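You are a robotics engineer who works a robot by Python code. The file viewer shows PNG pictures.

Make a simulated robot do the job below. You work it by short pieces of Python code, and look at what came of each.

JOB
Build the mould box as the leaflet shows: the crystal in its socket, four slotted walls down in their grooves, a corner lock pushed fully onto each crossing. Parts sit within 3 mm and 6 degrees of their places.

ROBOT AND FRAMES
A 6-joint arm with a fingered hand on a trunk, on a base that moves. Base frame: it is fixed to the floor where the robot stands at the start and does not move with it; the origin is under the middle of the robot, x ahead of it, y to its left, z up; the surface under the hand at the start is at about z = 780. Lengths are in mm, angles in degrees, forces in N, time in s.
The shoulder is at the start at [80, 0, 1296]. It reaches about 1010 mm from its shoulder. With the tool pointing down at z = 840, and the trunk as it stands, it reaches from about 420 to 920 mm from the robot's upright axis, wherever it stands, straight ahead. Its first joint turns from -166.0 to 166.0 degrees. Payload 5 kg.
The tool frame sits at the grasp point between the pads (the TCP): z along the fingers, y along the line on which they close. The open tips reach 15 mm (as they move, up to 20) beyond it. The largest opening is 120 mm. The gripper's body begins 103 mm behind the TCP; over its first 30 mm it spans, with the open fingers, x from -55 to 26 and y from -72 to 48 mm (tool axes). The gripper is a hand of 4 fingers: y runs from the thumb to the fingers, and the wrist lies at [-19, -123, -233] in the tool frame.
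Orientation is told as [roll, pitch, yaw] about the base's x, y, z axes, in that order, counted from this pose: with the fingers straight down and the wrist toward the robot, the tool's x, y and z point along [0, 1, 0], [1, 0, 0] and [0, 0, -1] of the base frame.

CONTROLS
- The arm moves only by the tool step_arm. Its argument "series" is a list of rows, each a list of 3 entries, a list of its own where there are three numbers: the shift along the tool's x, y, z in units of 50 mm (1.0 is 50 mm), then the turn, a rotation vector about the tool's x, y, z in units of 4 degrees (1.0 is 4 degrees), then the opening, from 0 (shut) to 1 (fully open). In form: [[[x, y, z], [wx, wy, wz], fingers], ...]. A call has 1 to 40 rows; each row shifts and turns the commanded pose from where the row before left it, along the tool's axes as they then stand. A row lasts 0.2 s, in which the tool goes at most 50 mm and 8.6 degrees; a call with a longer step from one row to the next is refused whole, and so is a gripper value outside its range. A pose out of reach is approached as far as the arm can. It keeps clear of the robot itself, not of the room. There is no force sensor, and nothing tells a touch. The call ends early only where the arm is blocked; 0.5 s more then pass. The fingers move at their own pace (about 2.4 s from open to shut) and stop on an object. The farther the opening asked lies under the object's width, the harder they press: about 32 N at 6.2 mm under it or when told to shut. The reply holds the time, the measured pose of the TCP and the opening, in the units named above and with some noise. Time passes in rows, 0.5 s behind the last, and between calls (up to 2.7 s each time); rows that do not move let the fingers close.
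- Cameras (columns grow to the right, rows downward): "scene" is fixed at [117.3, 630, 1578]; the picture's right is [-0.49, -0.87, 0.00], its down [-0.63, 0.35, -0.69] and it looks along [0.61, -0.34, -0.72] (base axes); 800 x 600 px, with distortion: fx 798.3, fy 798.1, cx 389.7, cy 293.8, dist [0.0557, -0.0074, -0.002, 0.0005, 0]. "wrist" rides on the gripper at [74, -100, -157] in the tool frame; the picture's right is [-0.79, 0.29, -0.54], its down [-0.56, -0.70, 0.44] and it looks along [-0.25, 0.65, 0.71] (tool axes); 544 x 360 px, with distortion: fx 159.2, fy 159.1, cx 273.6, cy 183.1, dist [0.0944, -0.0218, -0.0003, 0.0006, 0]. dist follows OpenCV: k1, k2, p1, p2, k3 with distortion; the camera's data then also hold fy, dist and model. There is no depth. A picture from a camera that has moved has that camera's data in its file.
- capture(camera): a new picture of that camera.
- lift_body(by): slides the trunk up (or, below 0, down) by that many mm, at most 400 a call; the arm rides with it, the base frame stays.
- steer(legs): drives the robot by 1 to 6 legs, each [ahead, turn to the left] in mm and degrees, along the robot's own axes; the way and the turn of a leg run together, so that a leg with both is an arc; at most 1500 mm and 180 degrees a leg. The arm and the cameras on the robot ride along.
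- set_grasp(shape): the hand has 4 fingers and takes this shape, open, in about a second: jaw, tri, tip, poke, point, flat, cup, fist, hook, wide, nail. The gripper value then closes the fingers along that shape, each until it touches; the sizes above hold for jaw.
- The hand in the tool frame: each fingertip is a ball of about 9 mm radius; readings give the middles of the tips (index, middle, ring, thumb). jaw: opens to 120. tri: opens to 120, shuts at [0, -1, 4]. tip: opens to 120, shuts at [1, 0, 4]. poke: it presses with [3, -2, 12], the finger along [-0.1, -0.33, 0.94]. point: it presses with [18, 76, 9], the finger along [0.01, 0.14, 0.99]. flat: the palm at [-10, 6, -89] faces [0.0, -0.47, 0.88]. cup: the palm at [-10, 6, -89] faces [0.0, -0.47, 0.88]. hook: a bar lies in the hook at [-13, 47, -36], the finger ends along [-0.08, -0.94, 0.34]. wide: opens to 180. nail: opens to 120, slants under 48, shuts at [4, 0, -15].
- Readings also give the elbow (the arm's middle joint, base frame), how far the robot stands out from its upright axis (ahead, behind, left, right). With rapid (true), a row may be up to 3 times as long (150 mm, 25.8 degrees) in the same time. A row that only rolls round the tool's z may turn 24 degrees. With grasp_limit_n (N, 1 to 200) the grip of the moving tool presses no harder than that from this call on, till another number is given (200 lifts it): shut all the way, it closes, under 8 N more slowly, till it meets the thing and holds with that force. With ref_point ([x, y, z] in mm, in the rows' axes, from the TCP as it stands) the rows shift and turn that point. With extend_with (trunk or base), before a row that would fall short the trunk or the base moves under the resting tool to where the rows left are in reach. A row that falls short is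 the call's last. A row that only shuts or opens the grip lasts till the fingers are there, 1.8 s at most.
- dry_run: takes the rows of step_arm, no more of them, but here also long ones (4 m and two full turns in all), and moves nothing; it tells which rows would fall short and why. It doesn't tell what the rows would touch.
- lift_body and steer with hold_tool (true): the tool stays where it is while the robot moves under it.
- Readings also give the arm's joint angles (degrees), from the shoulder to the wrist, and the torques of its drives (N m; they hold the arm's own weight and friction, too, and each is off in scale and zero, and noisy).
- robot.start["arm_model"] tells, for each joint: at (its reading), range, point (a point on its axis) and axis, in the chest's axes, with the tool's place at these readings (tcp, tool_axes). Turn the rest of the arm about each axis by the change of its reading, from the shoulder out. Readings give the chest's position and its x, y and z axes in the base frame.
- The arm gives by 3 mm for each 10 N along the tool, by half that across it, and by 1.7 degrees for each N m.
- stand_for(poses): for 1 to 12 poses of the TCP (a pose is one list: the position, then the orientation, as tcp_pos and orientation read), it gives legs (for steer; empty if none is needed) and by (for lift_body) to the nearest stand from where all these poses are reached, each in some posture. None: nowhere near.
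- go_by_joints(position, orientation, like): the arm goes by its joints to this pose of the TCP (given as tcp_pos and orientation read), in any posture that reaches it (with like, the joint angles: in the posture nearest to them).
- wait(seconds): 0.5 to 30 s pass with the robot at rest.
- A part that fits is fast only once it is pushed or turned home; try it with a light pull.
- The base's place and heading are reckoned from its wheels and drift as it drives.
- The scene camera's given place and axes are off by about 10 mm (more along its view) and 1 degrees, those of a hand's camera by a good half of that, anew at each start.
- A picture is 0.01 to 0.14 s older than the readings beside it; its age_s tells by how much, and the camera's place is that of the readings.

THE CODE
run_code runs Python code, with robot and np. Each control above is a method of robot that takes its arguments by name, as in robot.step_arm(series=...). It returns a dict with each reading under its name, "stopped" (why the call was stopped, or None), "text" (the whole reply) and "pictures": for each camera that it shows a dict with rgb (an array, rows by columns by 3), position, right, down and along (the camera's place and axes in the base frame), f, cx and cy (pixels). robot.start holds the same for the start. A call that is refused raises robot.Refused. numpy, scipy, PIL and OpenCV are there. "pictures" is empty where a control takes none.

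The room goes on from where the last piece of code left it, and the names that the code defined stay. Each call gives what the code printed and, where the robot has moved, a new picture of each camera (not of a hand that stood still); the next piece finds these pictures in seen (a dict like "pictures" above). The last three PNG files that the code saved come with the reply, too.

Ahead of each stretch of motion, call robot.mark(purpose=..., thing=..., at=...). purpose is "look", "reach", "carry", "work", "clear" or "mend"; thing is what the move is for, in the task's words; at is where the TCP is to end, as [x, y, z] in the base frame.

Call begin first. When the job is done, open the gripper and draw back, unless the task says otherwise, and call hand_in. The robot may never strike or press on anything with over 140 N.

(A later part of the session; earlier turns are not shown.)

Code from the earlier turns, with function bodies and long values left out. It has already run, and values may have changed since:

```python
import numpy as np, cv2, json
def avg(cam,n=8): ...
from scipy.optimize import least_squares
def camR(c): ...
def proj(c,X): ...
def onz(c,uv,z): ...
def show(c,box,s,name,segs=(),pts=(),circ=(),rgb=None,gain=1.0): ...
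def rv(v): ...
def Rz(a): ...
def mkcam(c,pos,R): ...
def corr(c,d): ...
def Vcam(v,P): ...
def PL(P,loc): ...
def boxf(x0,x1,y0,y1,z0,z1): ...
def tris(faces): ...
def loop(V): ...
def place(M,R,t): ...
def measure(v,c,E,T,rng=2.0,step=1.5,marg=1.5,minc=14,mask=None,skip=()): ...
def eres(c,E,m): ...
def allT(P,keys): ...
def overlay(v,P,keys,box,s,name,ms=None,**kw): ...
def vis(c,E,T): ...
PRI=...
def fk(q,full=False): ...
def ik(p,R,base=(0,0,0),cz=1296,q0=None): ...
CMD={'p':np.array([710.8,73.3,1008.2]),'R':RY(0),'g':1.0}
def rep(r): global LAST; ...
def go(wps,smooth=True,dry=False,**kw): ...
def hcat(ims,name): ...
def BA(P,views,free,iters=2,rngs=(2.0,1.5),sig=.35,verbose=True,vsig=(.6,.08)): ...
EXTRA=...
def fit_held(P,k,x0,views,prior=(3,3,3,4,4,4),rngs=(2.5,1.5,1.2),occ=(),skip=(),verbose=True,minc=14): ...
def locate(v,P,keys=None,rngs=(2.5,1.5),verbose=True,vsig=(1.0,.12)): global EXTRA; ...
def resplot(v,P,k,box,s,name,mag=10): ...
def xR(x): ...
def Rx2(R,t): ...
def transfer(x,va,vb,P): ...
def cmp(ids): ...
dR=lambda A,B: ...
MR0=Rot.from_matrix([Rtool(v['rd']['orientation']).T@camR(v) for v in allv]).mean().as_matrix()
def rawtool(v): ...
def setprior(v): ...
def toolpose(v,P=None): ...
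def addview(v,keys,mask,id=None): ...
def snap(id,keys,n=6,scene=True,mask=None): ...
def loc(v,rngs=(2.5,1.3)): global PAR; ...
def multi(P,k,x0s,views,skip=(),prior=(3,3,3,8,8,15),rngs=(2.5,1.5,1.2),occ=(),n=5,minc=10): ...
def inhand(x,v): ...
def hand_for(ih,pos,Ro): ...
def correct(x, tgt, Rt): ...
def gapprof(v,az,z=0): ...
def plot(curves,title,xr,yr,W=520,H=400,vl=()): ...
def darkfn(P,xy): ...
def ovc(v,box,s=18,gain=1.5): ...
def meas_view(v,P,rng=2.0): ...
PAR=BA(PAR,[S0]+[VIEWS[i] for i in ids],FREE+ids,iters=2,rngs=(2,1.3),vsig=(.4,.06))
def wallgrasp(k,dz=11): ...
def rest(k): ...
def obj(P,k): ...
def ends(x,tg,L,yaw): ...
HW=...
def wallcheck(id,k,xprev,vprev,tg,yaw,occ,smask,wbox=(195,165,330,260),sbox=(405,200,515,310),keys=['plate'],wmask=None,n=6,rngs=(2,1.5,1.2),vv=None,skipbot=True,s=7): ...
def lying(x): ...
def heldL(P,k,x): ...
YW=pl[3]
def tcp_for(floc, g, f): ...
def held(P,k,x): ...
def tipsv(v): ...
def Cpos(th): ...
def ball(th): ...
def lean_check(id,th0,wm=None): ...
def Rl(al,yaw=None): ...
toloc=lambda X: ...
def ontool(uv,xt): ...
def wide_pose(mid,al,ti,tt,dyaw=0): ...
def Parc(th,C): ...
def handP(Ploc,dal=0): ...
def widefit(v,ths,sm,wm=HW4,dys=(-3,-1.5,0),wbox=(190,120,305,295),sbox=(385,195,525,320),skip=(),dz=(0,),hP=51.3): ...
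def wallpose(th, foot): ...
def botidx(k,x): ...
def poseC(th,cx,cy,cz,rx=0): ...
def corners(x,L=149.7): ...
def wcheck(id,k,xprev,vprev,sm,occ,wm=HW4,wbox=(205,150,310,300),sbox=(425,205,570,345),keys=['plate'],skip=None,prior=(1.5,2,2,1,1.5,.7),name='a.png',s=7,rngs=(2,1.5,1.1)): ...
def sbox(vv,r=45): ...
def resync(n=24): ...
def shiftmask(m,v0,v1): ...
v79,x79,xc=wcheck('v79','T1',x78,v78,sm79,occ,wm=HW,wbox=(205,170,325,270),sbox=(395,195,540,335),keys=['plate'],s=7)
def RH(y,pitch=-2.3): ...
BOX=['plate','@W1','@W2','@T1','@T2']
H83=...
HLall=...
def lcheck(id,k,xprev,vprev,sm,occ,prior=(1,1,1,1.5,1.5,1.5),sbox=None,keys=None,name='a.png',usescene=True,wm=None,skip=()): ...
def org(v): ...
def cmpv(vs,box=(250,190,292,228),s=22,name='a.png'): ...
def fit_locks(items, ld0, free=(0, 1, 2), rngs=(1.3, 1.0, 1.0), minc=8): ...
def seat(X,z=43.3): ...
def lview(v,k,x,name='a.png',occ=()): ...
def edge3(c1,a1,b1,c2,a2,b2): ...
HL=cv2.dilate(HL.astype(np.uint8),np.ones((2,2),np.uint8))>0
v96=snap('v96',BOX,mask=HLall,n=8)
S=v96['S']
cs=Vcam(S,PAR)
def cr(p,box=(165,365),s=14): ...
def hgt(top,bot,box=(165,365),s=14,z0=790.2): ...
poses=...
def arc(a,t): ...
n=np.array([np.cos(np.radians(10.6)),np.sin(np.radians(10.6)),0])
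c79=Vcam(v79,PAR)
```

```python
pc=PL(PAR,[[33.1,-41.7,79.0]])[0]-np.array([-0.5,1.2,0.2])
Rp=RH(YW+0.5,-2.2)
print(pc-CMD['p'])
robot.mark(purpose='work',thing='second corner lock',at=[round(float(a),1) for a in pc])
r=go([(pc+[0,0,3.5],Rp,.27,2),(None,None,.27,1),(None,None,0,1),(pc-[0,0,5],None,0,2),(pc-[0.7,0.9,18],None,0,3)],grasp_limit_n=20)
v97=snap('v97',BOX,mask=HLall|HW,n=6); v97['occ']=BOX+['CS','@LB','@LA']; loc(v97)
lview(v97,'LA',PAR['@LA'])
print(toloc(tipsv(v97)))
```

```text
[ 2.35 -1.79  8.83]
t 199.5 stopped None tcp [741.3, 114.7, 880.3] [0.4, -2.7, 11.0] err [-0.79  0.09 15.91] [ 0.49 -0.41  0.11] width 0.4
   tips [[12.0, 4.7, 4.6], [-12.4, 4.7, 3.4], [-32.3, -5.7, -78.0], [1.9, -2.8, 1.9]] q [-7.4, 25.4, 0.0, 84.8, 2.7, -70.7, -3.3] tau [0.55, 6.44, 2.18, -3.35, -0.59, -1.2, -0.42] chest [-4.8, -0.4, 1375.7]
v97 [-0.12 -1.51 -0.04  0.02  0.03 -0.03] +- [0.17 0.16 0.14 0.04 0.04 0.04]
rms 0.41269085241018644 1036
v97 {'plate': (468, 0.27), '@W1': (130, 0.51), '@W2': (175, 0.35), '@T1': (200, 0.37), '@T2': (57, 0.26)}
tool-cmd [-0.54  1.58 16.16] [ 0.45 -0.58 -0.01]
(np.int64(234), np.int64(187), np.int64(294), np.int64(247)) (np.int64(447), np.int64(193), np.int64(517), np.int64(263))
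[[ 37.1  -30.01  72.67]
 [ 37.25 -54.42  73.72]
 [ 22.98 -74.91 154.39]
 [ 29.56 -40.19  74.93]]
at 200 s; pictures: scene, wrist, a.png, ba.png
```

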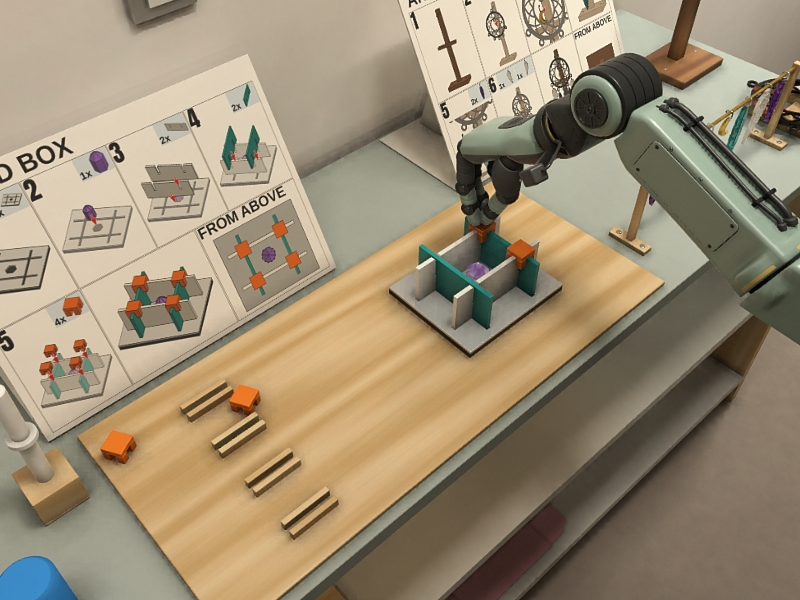

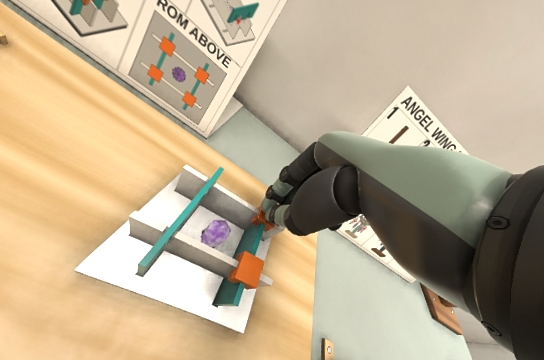

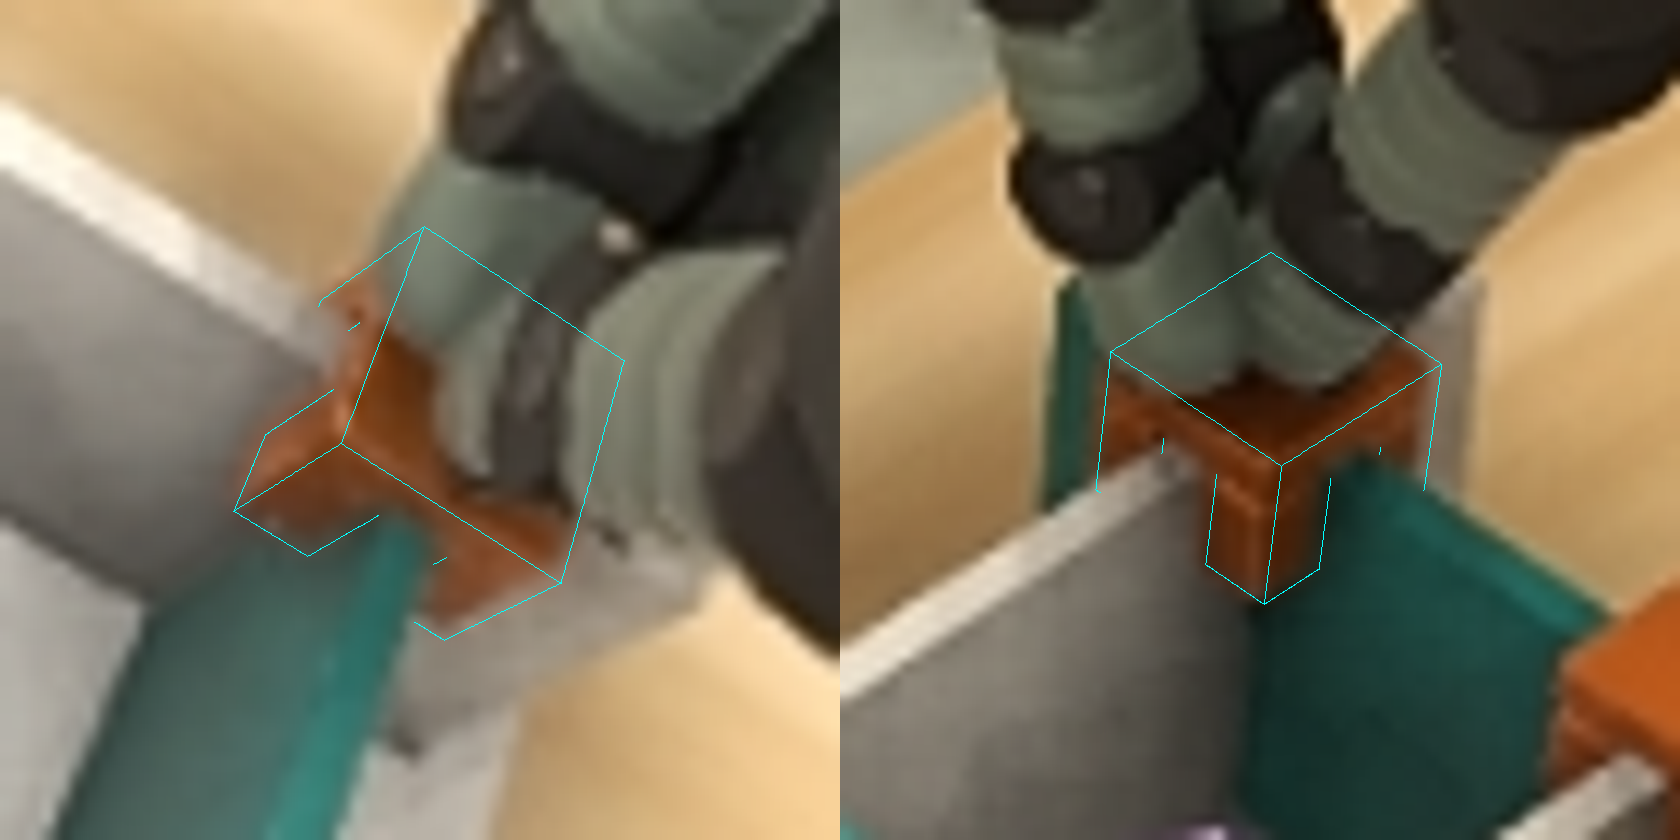

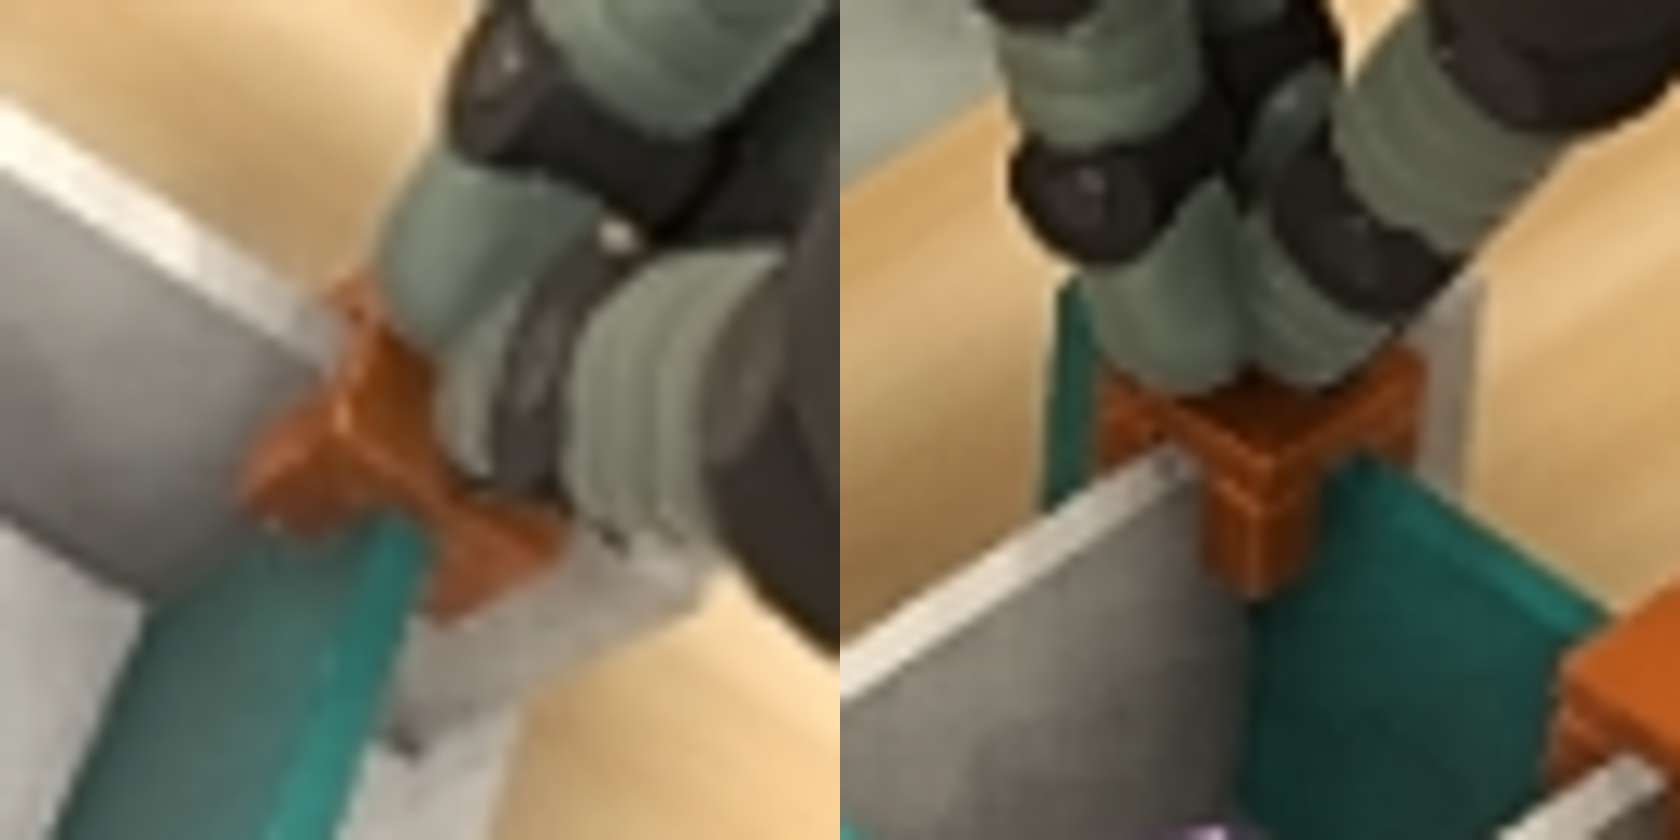

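```python
p0=np.array([742,116.5,906.])
robot.mark(purpose='clear',thing='second corner lock',at=p0.tolist())
r=go([(p0-[0,0.8,24],None,0,3),(p0,RH(9),.31,3)])
robot.mark(purpose='reach',thing='third corner lock',at=[709.1,631.2,810.0])
r=robot.steer(legs=[[130,32]]); print(r['text'])
LAST={k:v for k,v in r.items() if k!='pictures'}
```

```text
t 201.4 stopped None tcp [741.0, 117.5, 905.3] [0.0, -2.2, 9.1] err [-1.   1.  -0.7] [-0.02  0.1   0.1 ] width 31.6
   tips [[11.3, 26.2, 4.9], [-10.6, 26.1, 4.9], [-33.0, -7.4, -66.0], [-0.1, -27.4, 4.3]] q [-8.2, 26.2, 0.0, 88.6, 0.6, -75.6, -0.8] tau [0.41, 23.4, 2.31, 6.96, -0.07, 1.28, 0.04] chest [-0.0, 0.0, 1375.6]
t: 203.8
tcp_pos: [697.1, 516.2, 906.0]
orientation: [0.1, -2.1, 40.2]
gripper_width: 36.3
shape: tri
fingertips: [[10.1, 27.6, 4.7], [-11.3, 28.0, 5.8], [-33.0, -7.4, -66.0], [0.0, -28.6, 3.6]]
joint angles: [-8.1, 26.2, 0.0, 88.6, 0.7, -75.6, -0.9]
joint torques: [0.23, 22.86, 1.93, 7.38, 0.01, 1.26, 0.02]
elbow: [354.7, 209.6, 1024.6]
trunk travel left (down, up): [-654.0, 186.0]
robot x, y, heading: [119.4, 31.4, 31.1]
stands out: [816.0, 296.0, 338.0, 338.0]
chest position: [122.4, 34.3, 1375.3]
chest axes: [[0.8567, 0.5158, -0.0006], [-0.5158, 0.8567, -0.0003], [0.0004, 0.0006, 1.0]]
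at 204 s; pictures: scene, wrist
```

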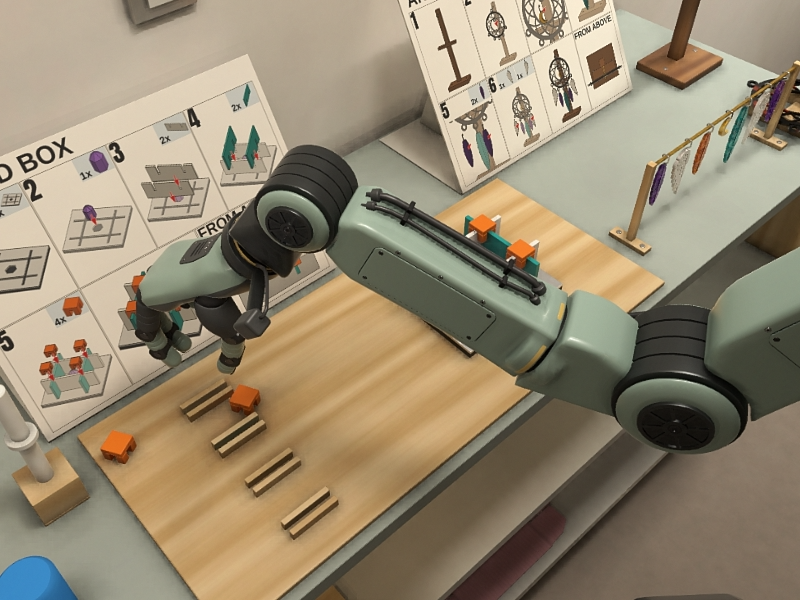

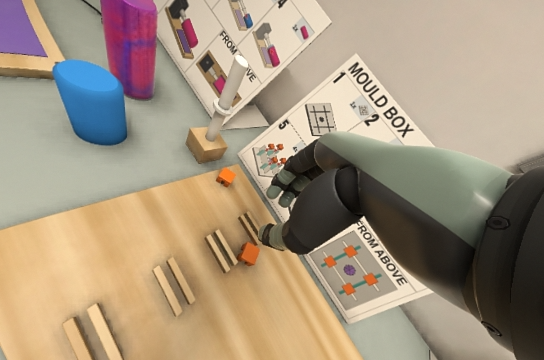

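```python
_obj3=obj
def holder_model(d):
    a,b,L,H=d; E=[];F=[]
    for s in (-1,1):
        x0,x1=sorted([s*a,s*b]); top=np.array([[x0,-L,H],[x1,-L,H],[x1,L,H],[x0,L,H]],float); bot=top*[1,1,0]
        E+=loop(top)+loop(bot)+[(t,u) for t,u in zip(top,bot)]; F+=boxf(x0,x1,-L,L,0,H)
    return np.array(E),tris(F)
def obj(P,k):
    if k[0]=='H': return place(holder_model(P['hd']),Rz(P[k][2]),np.r_[P[k][:2],P['bz'][0]])
    return _obj3(P,k)
PAR['hd']=np.array([4.3,10.7,30,10.5])
for h,k in (('H1','W1'),('H2','T1'),('H3','W2'),('H4','T2')): PAR[h]=PAR[k].copy()
HS=['H1','H2','H3','H4']
Sv=dict(v96['S']); Sv.update(keys=HS,occ=HS+['LD'],mask=None,id='sH')
ex=EXTRA; EXTRA=[]
PAR=BA(PAR,[Sv],HS+['hd'],iters=3,rngs=(2.5,1.5,1.2))
EXTRA=ex
v98=snap('v98',HS+['LC','LD'],mask=H83,n=8,scene=True)
v98['position']=v98['pos0'].copy(); v98['occ']=HS+['LC','LD']
hcat([overlay(Sv,PAR,HS+['LC','LD'],(90,370,350,550),4,None),overlay(v98,PAR,HS+['LC','LD'],(50,150,280,360),4,None)],'a.png')
```

```text
H1 [4999.03 -219.47   12.62] +- [447396.63  77445.25     52.48]
H2 [4473.32 -318.42   12.  ] +- [397506.35  86297.02     43.91]
H3 [3950.29 -417.22   11.93] +- [349129.24  95246.06     40.74]
H4 [3410.91 -511.96   12.38] +- [300083.22 104010.21     38.84]
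hd [   30.81    82.21   249.35 -5464.82] +- [  2852.2    7602.14  22714.93 400861.4 ]
rms 0.6058875963105689 1091
sH {'H1': (259, 0.65), 'H2': (283, 0.64), 'H3': (230, 0.63), 'H4': (319, 0.64)}
at 204 s; pictures: a.png
```

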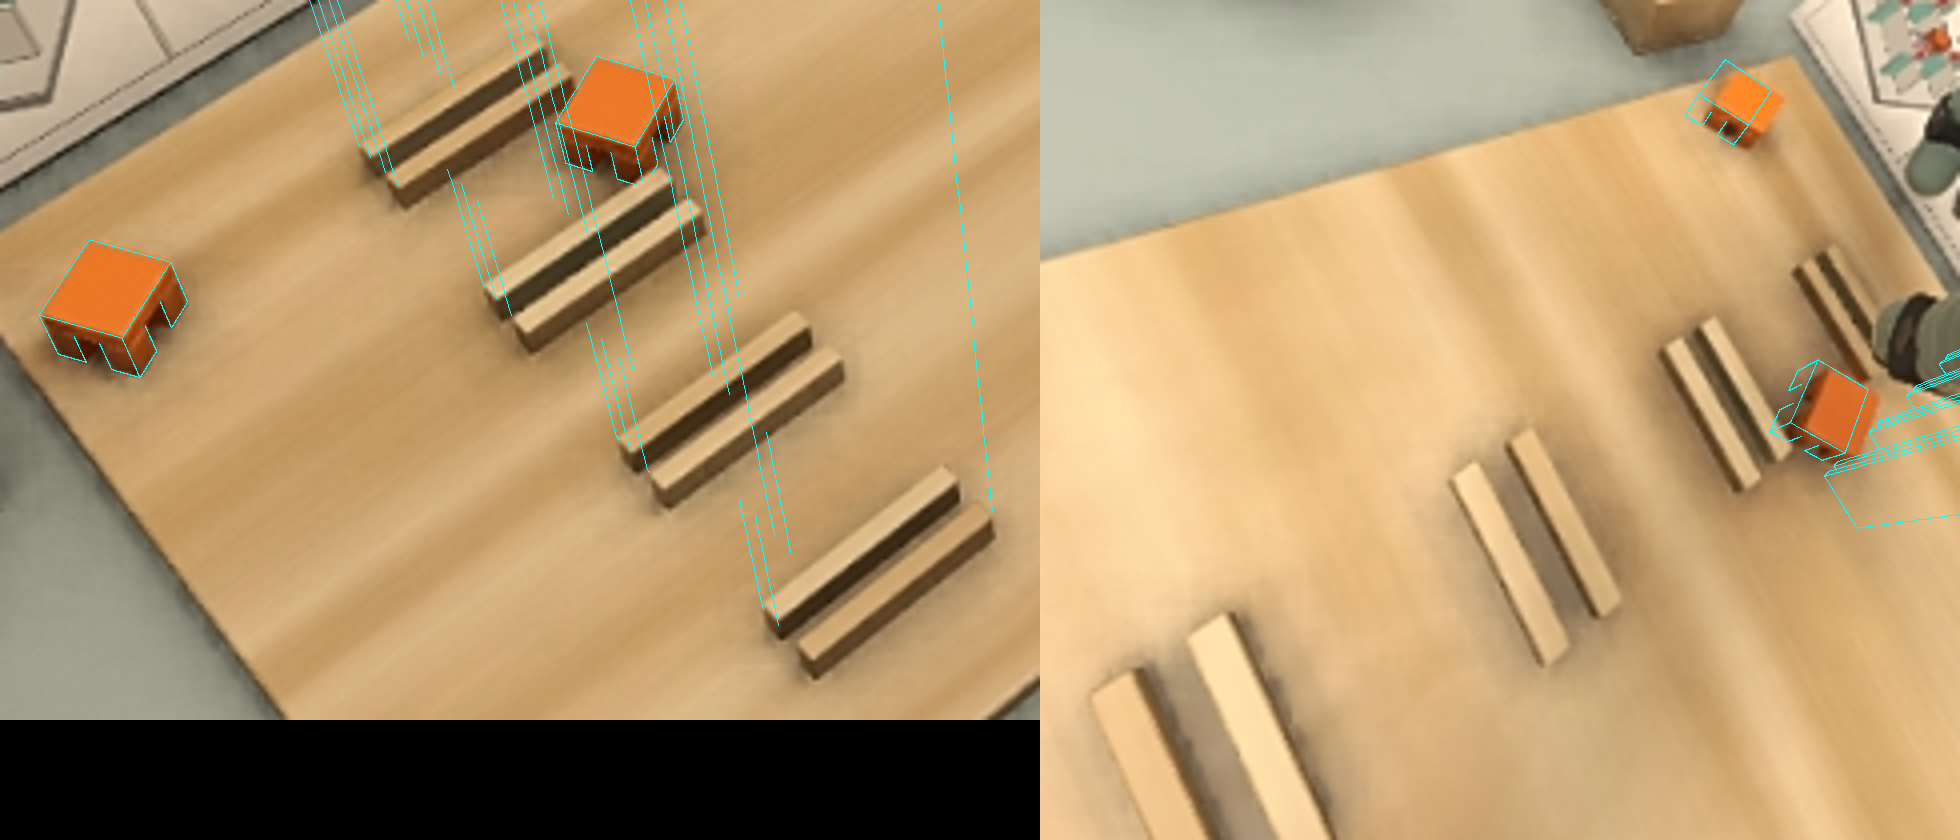

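```python
PAR['hd']=np.array([4.3,10.7,30,10.5]); PRI['hd']=(PAR['hd'].copy(),np.array([.3,.3,.4,.2]))
for h,k in (('H1','W1'),('H2','T1'),('H3','W2'),('H4','T2')): PAR[h]=PAR[k].copy(); PRI[h]=(PAR[k].copy(),np.array([1,1,.5]))
ex=EXTRA; EXTRA=[]
PAR=BA(PAR,[Sv],HS+['hd'],iters=3,rngs=(2.0,1.5,1.2))
EXTRA=ex
hcat([overlay(Sv,PAR,HS+['LC','LD'],(90,370,350,550),4,None),overlay(v98,PAR,HS+['LC','LD'],(50,150,280,360),4,None)],'a.png')
```

```text
H1 [721.1  523.06  10.71] +- [0.2  0.34 0.31]
H2 [657.32 511.07  10.61] +- [0.18 0.33 0.29]
H3 [593.36 499.14  10.6 ] +- [0.16 0.32 0.27]
H4 [529.42 487.08  10.66] +- [0.14 0.33 0.25]
hd [ 3.99 10.56 29.72 10.54] +- [0.07 0.07 0.16 0.19]
rms 0.14284696983319956 597
sH {'H1': (135, 0.17), 'H2': (144, 0.11), 'H3': (148, 0.09), 'H4': (154, 0.08)}
at 204 s; pictures: a.png
```

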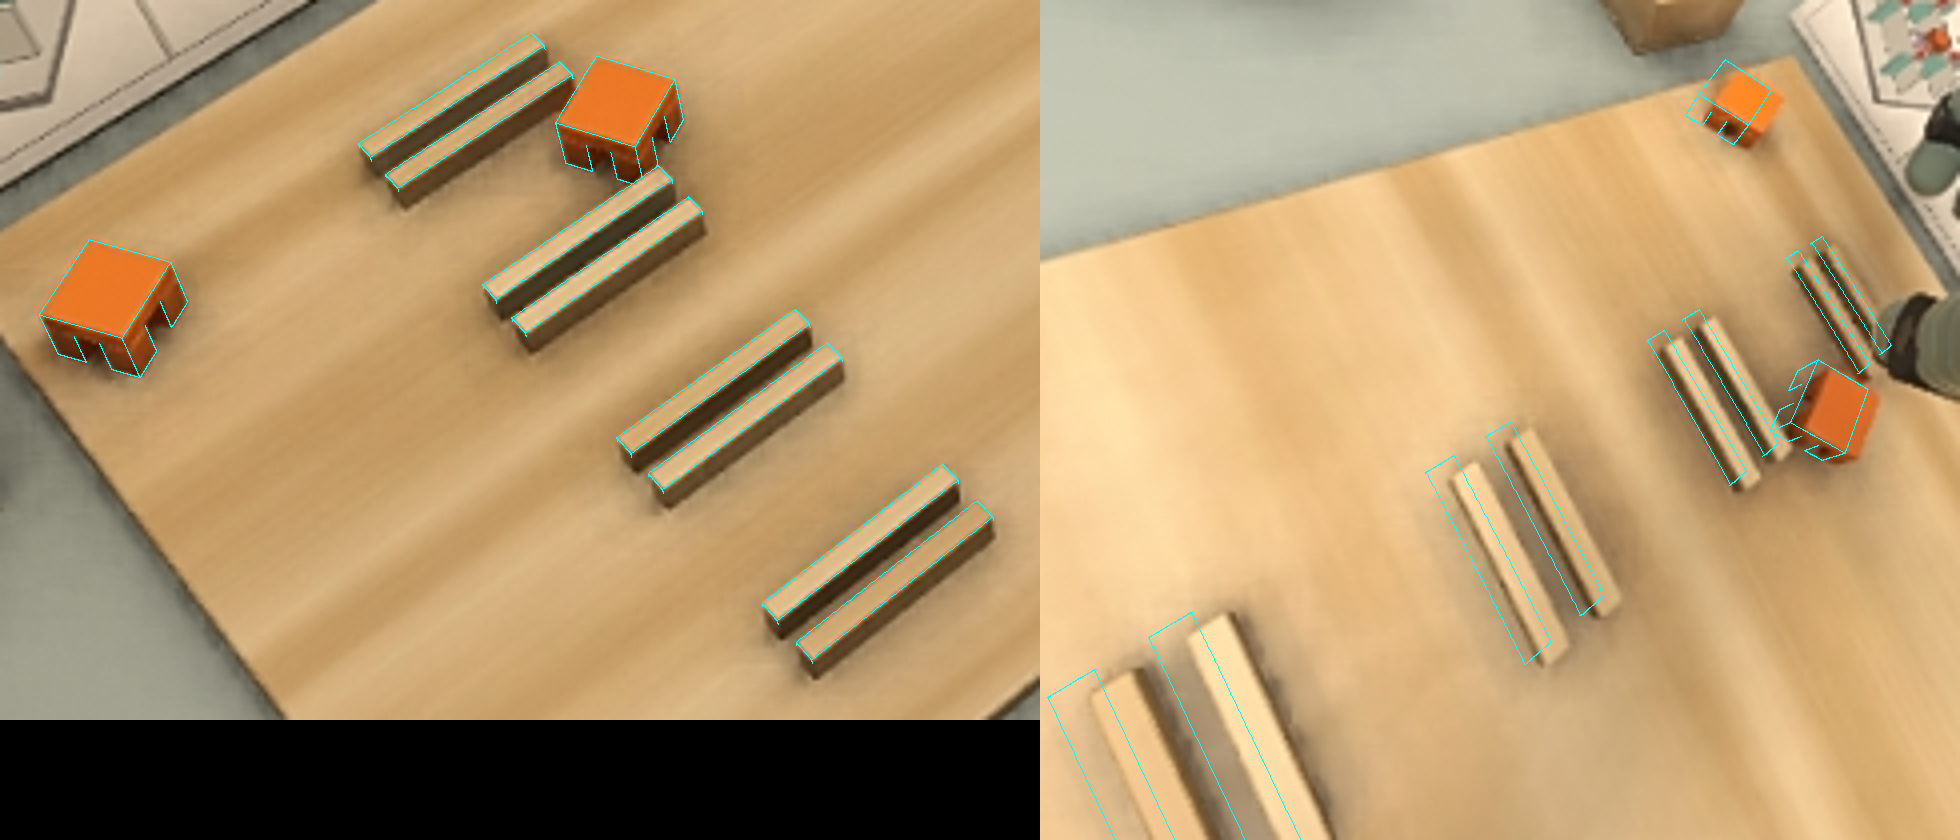

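```python
pairs=[((1092,697),(1048,697)),((1137,668),(1093,670)),((1190,635),(1150,637)),((1228,613),(1192,612)),((1453,478),(1427,472)),((1477,462),(1454,457)),((1547,667),(1525,665)),((1568,648),(1551,643)),((1661,348),(1648,340))]
c0=Vcam(v98,PAR)
f4=lambda p:cr((p[0]-1040,p[1]),(50,150),4)
Xm=np.array([onz(c0,f4(m),800.7)[0] for o,m in pairs]+[onz(c0,f4((1725,60)),810)[0]]); uo=np.array([f4(o) for o,m in pairs]+[f4((1738,67))])
def odo_cam(c,o):
    D=Rz(o[2]); return mkcam(c,D@(c['position']-PIV)+PIV+[o[0],o[1],0],D@camR(c))
PIV=np.array([120,32,0.])
o=least_squares(lambda o:(proj(odo_cam(c0,o),Xm)-uo).ravel(),np.zeros(3)); print(o.x,np.std(o.fun)); ODO=o.x.copy()
keys=HS+['LC','LD']
for rng in (2,1.3,1.2):
    c=odo_cam(c0,ODO); T=allT(PAR,keys)
    M={k:measure(v98,c,obj(PAR,k)[0],T,rng=rng,mask=H83,minc=10) for k in keys}
    def res(x):
        c=corr(odo_cam(c0,x[:3]),x[3:]); r=np.concatenate([eres(c,obj(PAR,k)[0],m) for k,m in M.items() if len(m)])/.4
        return np.r_[.6*np.sign(r)*np.sqrt(2*(np.sqrt(1+r*r)-1)),x[3:]/np.repeat([.6,.07],3),x[2]/1.]
    o=least_squares(res,np.r_[ODO,np.zeros(6)]); ODO=o.x[:3].copy()
    print(o.x,np.sqrt(np.diag(np.linalg.inv(o.jac.T@o.jac)))[:3])
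c=corr(odo_cam(c0,ODO),o.x[3:]); print({k:(len(m),round(float(np.std(eres(c,obj(PAR,k)[0],m))),2)) for k,m in M.items()})
sg=[]
for k in keys: sg+=vis(c,obj(PAR,k)[0],T)
show(c,(50,150,280,360),6,'a.png',segs=sg)
dx=resync()
print(CMD['p']+dx[:3])
```

```text
[-0.9  -0.13  0.51] 0.7219527000153992
[-0.89  0.21  0.43  0.63 -0.53 -0.77 -0.03 -0.05  0.01] [1.   1.01 0.09]
[-1.52  0.66  0.38  0.4  -0.33 -0.49  0.    0.   -0.  ] [1.   1.02 0.09]
[-1.51  0.73  0.38  0.46 -0.39 -0.56 -0.01 -0.01 -0.  ] [1.   1.01 0.09]
{'H1': (55, 0.18), 'H2': (107, 0.07), 'H3': (144, 0.13), 'H4': (134, 0.39), 'LC': (39, 0.3), 'LD': (49, 0.27)}
24 [-46.36 399.37   0.3    0.12   0.02  31.16] 0.5488579215939403
[695.64 515.87 906.3 ]
at 204 s; pictures: scene, wrist, a.png
```

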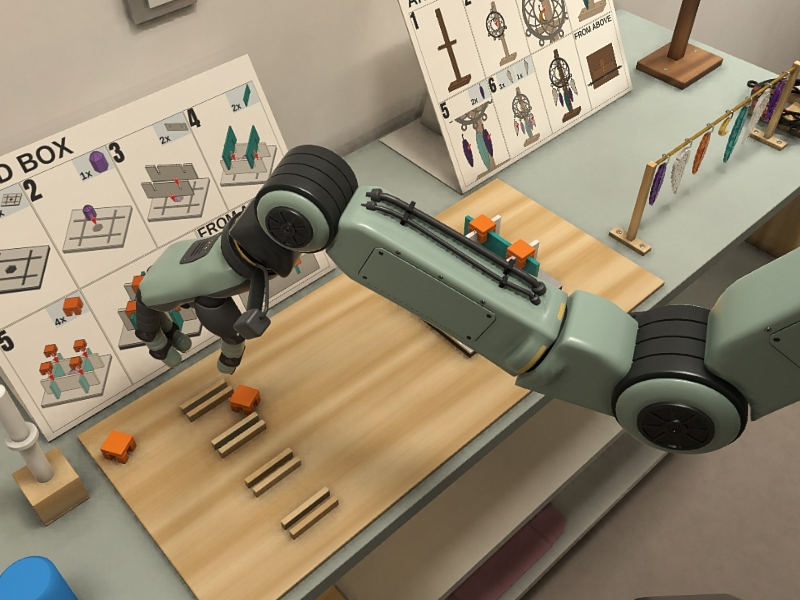

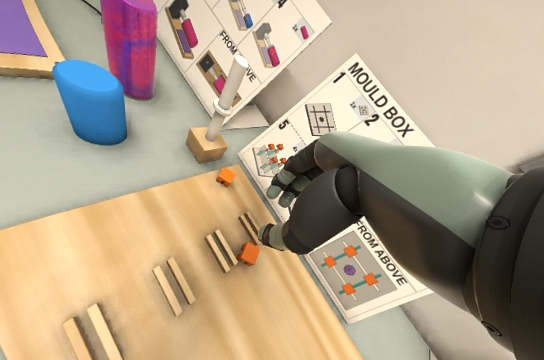

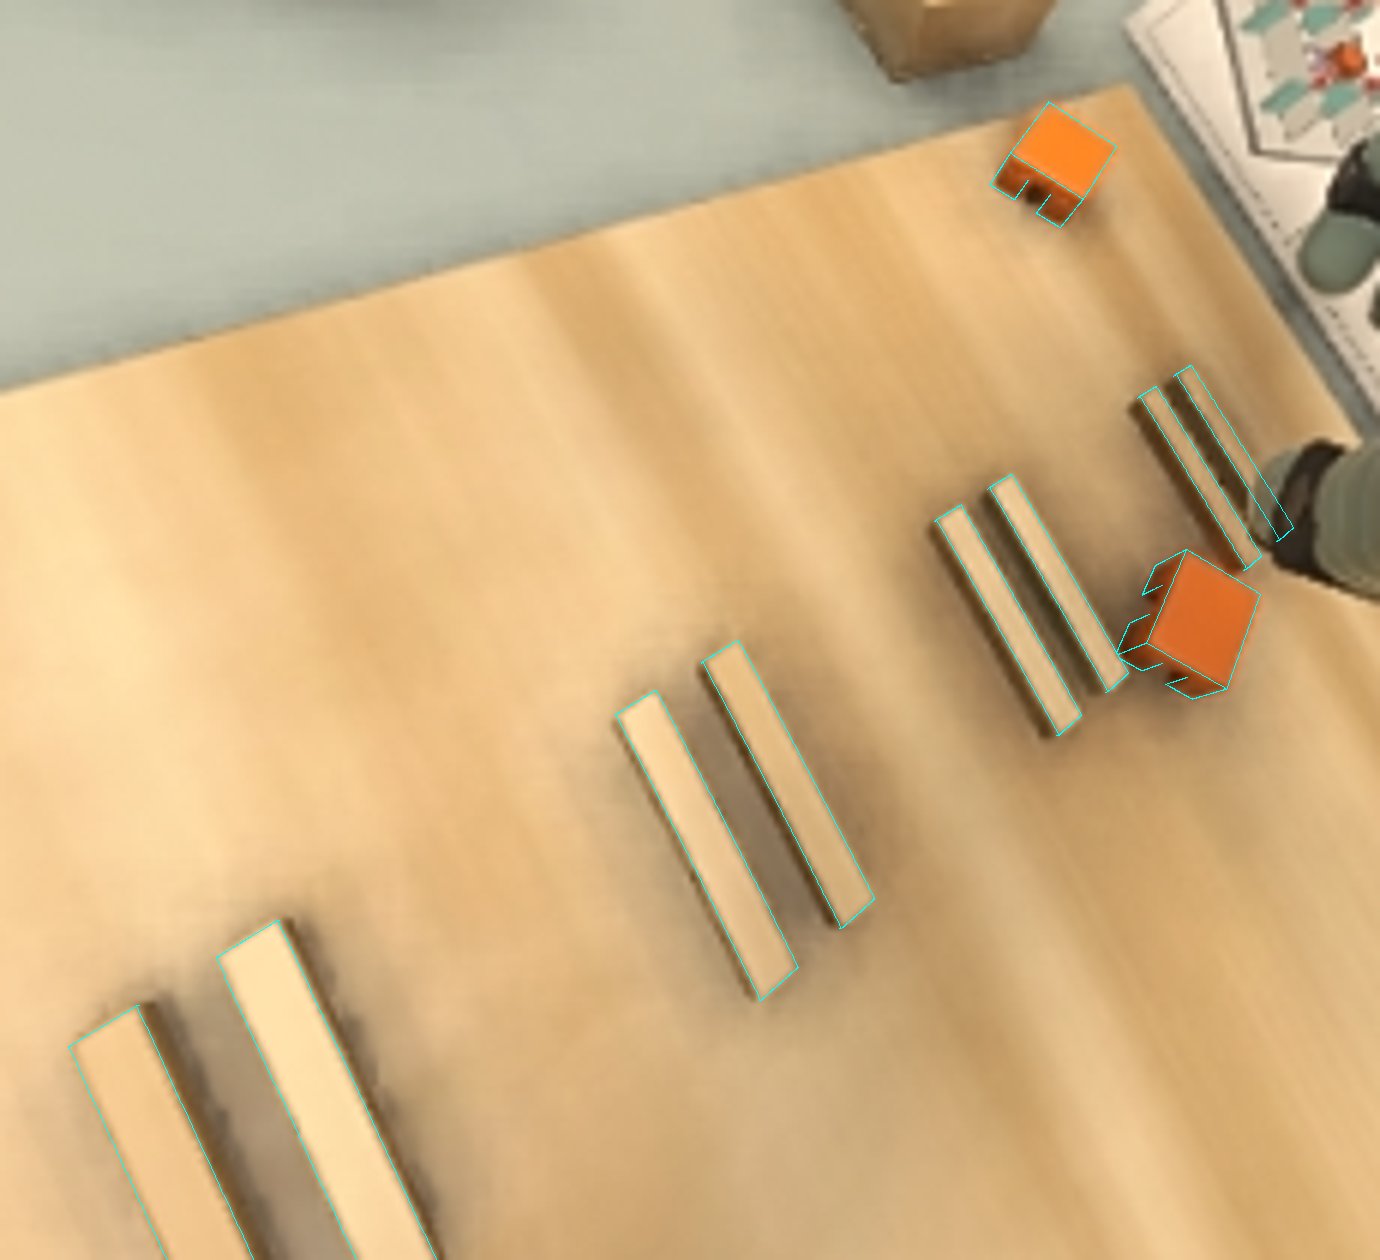

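```python
def odoP(p): return Rz(ODO[2])@(np.array(p,float)-PIV)+PIV+[ODO[0],ODO[1],0]
def fixrd(r):
    r=dict(r); r['tcp_pos']=odoP(r['tcp_pos']).round(2).tolist(); o=list(r['orientation']); o[2]=round(o[2]+ODO[2],2); r['orientation']=o
    r['chest position']=odoP(r['chest position']).round(2).tolist(); r['chest axes']=(np.array(r['chest axes'])@Rz(ODO[2]).T).tolist(); return r
_rep0=rep; _avg0=avg
def rep(r): _rep0(fixrd(r))
def avg(cam,n=8):
    q=_avg0(cam,n)
    if cam=='wrist':
        q['position']=odoP(q['position'])
        for k in ('right','down','along'): q[k]=Rz(ODO[2])@np.array(q[k],float)
    return q
def rawtool(v):
    R=camR(v)@MR0.T; A=v['rd']['chest axes']; h=np.degrees(np.arctan2(A[0][1],A[0][0]))
    return R,np.array(v['rd']['tcp_pos']),Rz(h)@fk(v['rd']['joint angles'])[0]+v['rd']['chest position']
CMD['p']=odoP(CMD['p']+dx[:3]); CMD['R']=Rz(ODO[2])@rv(dx[3:])@CMD['R']; CMD['g']=.31
rep(dict(LAST))
v98b=snap('v98b',HS+['LC','LD'],mask=H83,n=6); v98b['occ']=HS+['LC','LD']; print(rawtool(v98b)[1:]); loc(v98b)
RC=RH(PAR['LC'][2]); gC=np.r_[PAR['LC'][:2],810.0]-1.0*RC[:,1]*[1,1,0]
robot.mark(purpose='reach',thing='third corner lock',at=[round(float(a),1) for a in gC])
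r=go([(gC+[-2,-12,52],RC,.31,4),(gC+[0,0,32],RC,.31,2)])
v99=snap('v99',HS+['LC','LD'],mask=H83,n=8); v99['occ']=HS+['LC','LD']; loc(v99)
lview(v99,'LC',rest('LC'))
```

```text
t 203.8 stopped None tcp [692.41, 520.7, 906.0] [0.1, -2.1, np.float64(40.58)] err [ 1.46  0.34 -0.3 ] [-0.16  0.17  0.05] width 36.3
   tips [[10.1, 27.6, 4.7], [-11.3, 28.0, 5.8], [-33.0, -7.4, -66.0], [0.0, -28.6, 3.6]] q [-8.1, 26.2, 0.0, 88.6, 0.7, -75.6, -0.9] tau [0.23, 22.86, 1.93, 7.38, 0.01, 1.26, 0.02] chest [120.88, 35.04, 1375.3]
(array([692.41, 520.7 , 906.  ]), array([692.4 , 520.51, 906.59]))
v98b [ 0.06 -0.43  0.05  0.02 -0.05  0.  ] +- [0.26 0.26 0.19 0.05 0.05 0.06]
rms 0.2719954414700944 535
v98b {'H1': (55, 0.22), 'H2': (107, 0.08), 'H3': (144, 0.21), 'H4': (135, 0.36), 'LC': (38, 0.29), 'LD': (50, 0.32)}
tool-cmd [1.54 0.93 0.11] [-0.11  0.08  0.02]
t 205.6 stopped None tcp [708.28, 631.3, 840.8] [0.1, -2.3, np.float64(41.08)] err [-0.07  0.73 -1.2 ] [ 0.08  0.07 -0.02] width 36.3
   tips [[11.5, 28.5, 4.9], [-11.3, 28.0, 5.8], [-33.0, -7.4, -66.0], [0.0, -28.6, 3.6]] q [-14.8, 38.8, 0.0, 55.5, -3.8, -55.3, 6.3] tau [-0.02, 28.43, 2.66, 8.35, -0.05, 1.37, 0.08] chest [120.48, 34.54, 1375.3]
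v99 [ 0.07 -0.38  0.8   0.07 -0.02 -0.01] +- [0.25 0.29 0.27 0.06 0.06 0.06]
rms 0.29066254086263826 319
v99 {'H1': (139, 0.34), 'H2': (90, 0.12), 'LC': (34, 0.3), 'LD': (50, 0.18)}
tool-cmd [ 1.23  1.25 -0.71] [ 0.16  0.08 -0.04]
(np.int64(228), np.int64(192), np.int64(288), np.int64(252)) (np.int64(83), np.int64(412), np.int64(153), np.int64(482))
at 206 s; pictures: scene, wrist, a.png, ba.png
```

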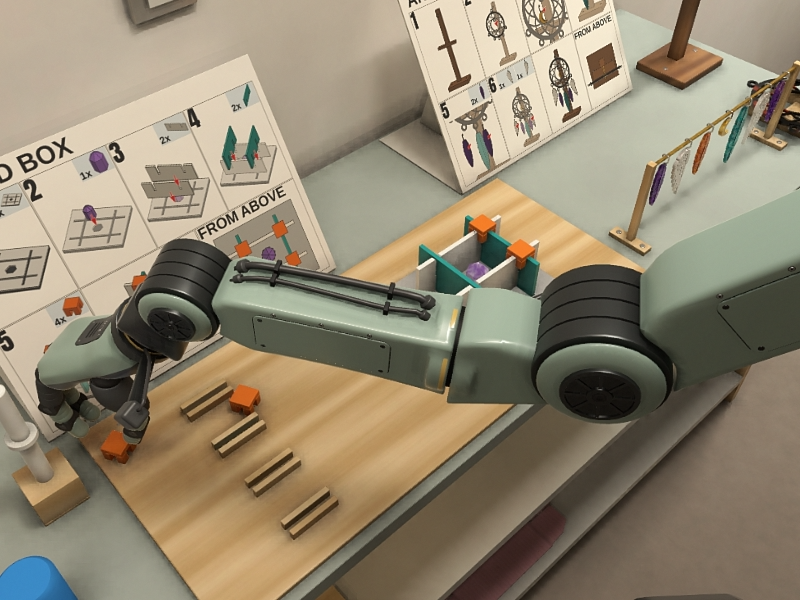

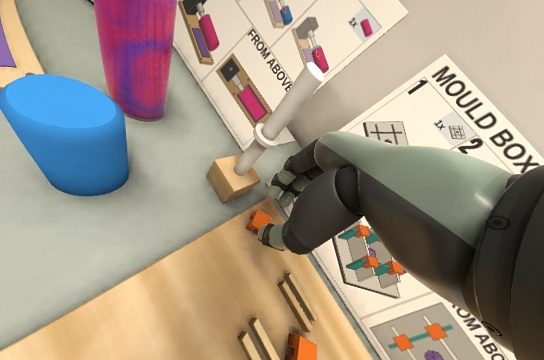

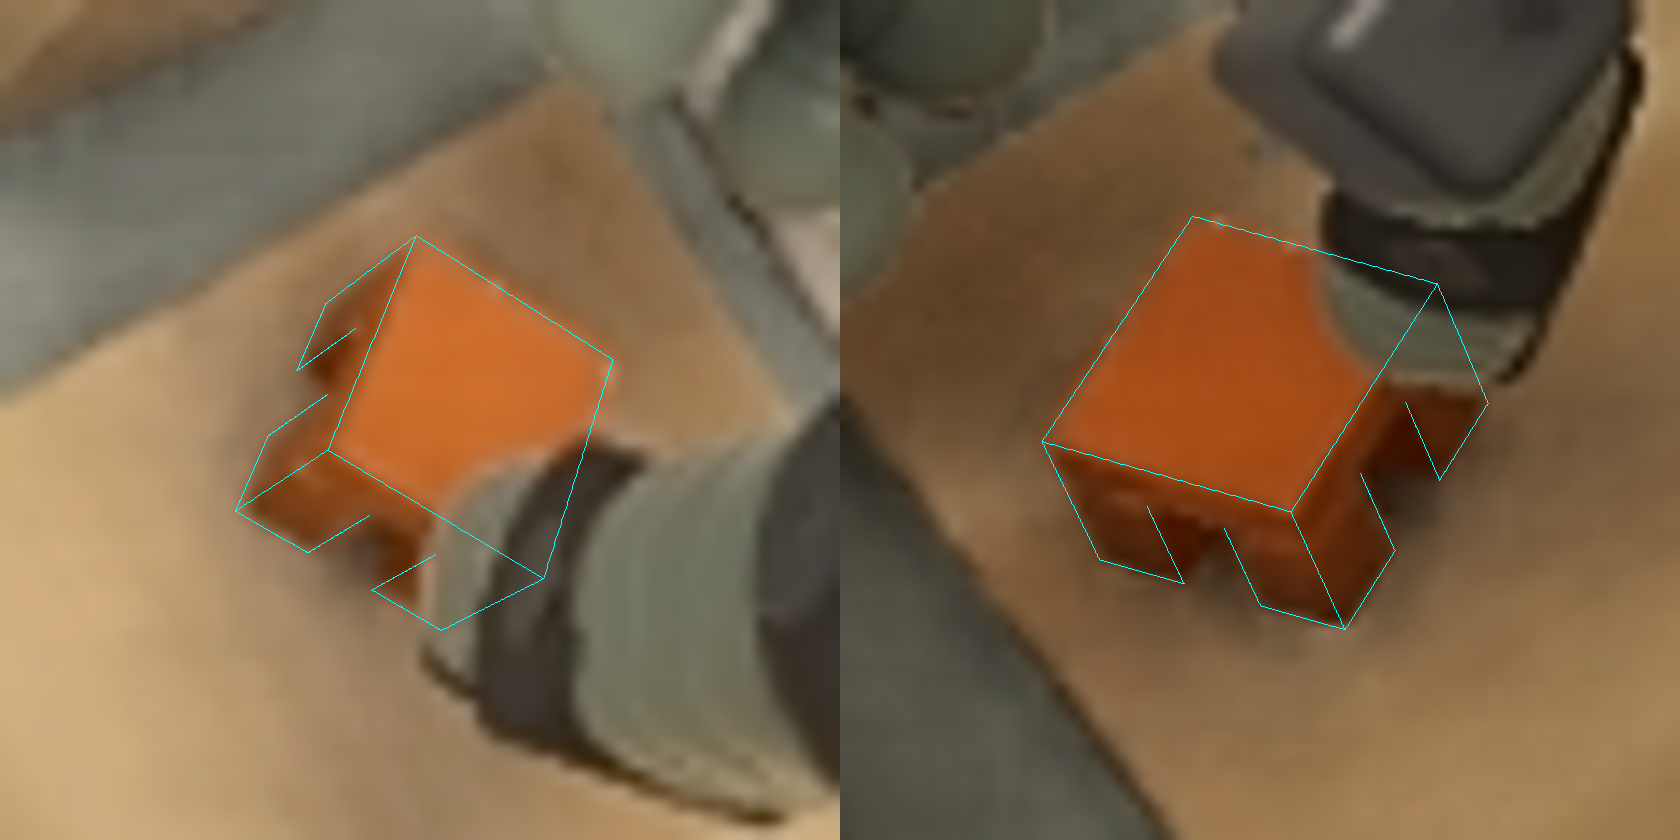

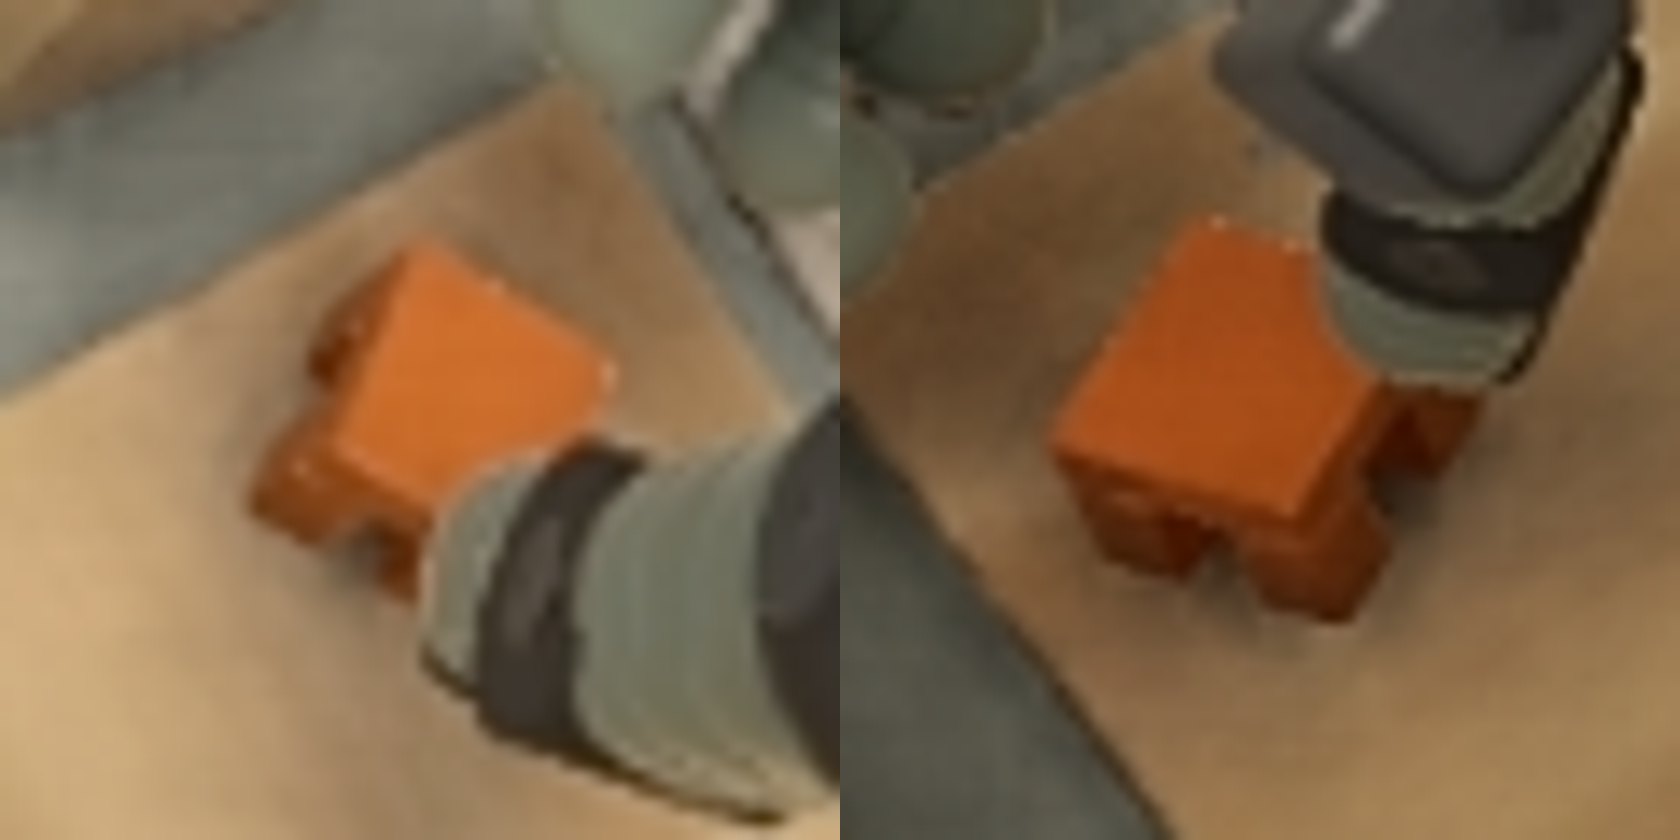

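```python
pt,Rt_=toolpose(v99); off=pt-CMD['p']; off[2]=0.0
pg=gC-off-0.4*RC[:,0]*[1,1,0]+[0,0,-0.1]
r=go([(pg+[0,0,15],RC,.31,2),(pg,RC,.31,2),(None,None,.31,1),(None,None,.24,1),(None,None,0,1)],grasp_limit_n=20)
v100=snap('v100',HS+['LD'],mask=HLall,n=8); v100['occ']=HS+['LC','LD']; loc(v100)
lview(v100,'LC',rest('LC'))
print('tips in lock',((tipsv(v100)-rest('LC')[:3])@xR(rest('LC'))).round(1).tolist())
xs=rest('LC'); xs[:3]+=Rz(xs[5])@[1,0,0.2]
x,ms=fit_held(PAR,'LC',xs,[(v100,HL)],prior=(2,2,.3,1,1,2),occ=[],minc=8,rngs=(2,1.1,1.0)); print(inhand(x,v100))
```

```text
t 208.9 stopped None tcp [708.1, 629.0, 808.9] [0.2, -2.4, np.float64(41.08)] err [ 0.72 -0.02 -1.  ] [ 0.22  0.06 -0.01] width 25.9
   tips [[10.4, 20.7, 4.5], [-12.4, 20.9, 3.8], [-32.7, -6.0, -75.0], [1.0, -19.3, 2.0]] q [-14.7, 38.9, 0.0, 49.9, -4.0, -49.7, 6.6] tau [-0.37, 27.99, 2.45, 7.98, -0.11, 1.25, -0.06] chest [120.48, 34.44, 1375.2]
v100 [-0.1  -0.28  0.93  0.06 -0.04  0.02] +- [0.23 0.3  0.27 0.06 0.06 0.06]
rms 0.24096984818194367 290
v100 {'H1': (142, 0.2), 'H2': (92, 0.12), 'LD': (50, 0.23)}
tool-cmd [ 1.38  0.15 -1.09] [ 0.18  0.12 -0.02]
(np.int64(240), np.int64(183), np.int64(300), np.int64(243)) (np.int64(83), np.int64(412), np.int64(153), np.int64(482))
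tips in lock [[19.3, 9.1, 15.0], [19.4, -13.7, 15.6], [-10.7, -34.3, 93.2], [-20.8, -0.3, 15.8]]
x [709.31 631.27 790.37  -0.09  -0.2   40.48] +- [0.37 0.23 0.29 0.67 0.77 0.73]
rms 0.397678908759081 82
[(76, 0.28)]
(array([ 1.15,  1.04, 18.5 ]), array([[-0.01,  1.  ,  0.01],
       [ 1.  ,  0.01,  0.04],
       [ 0.04,  0.01, -1.  ]]))
at 209 s; pictures: scene, wrist, a.png, ba.png
```

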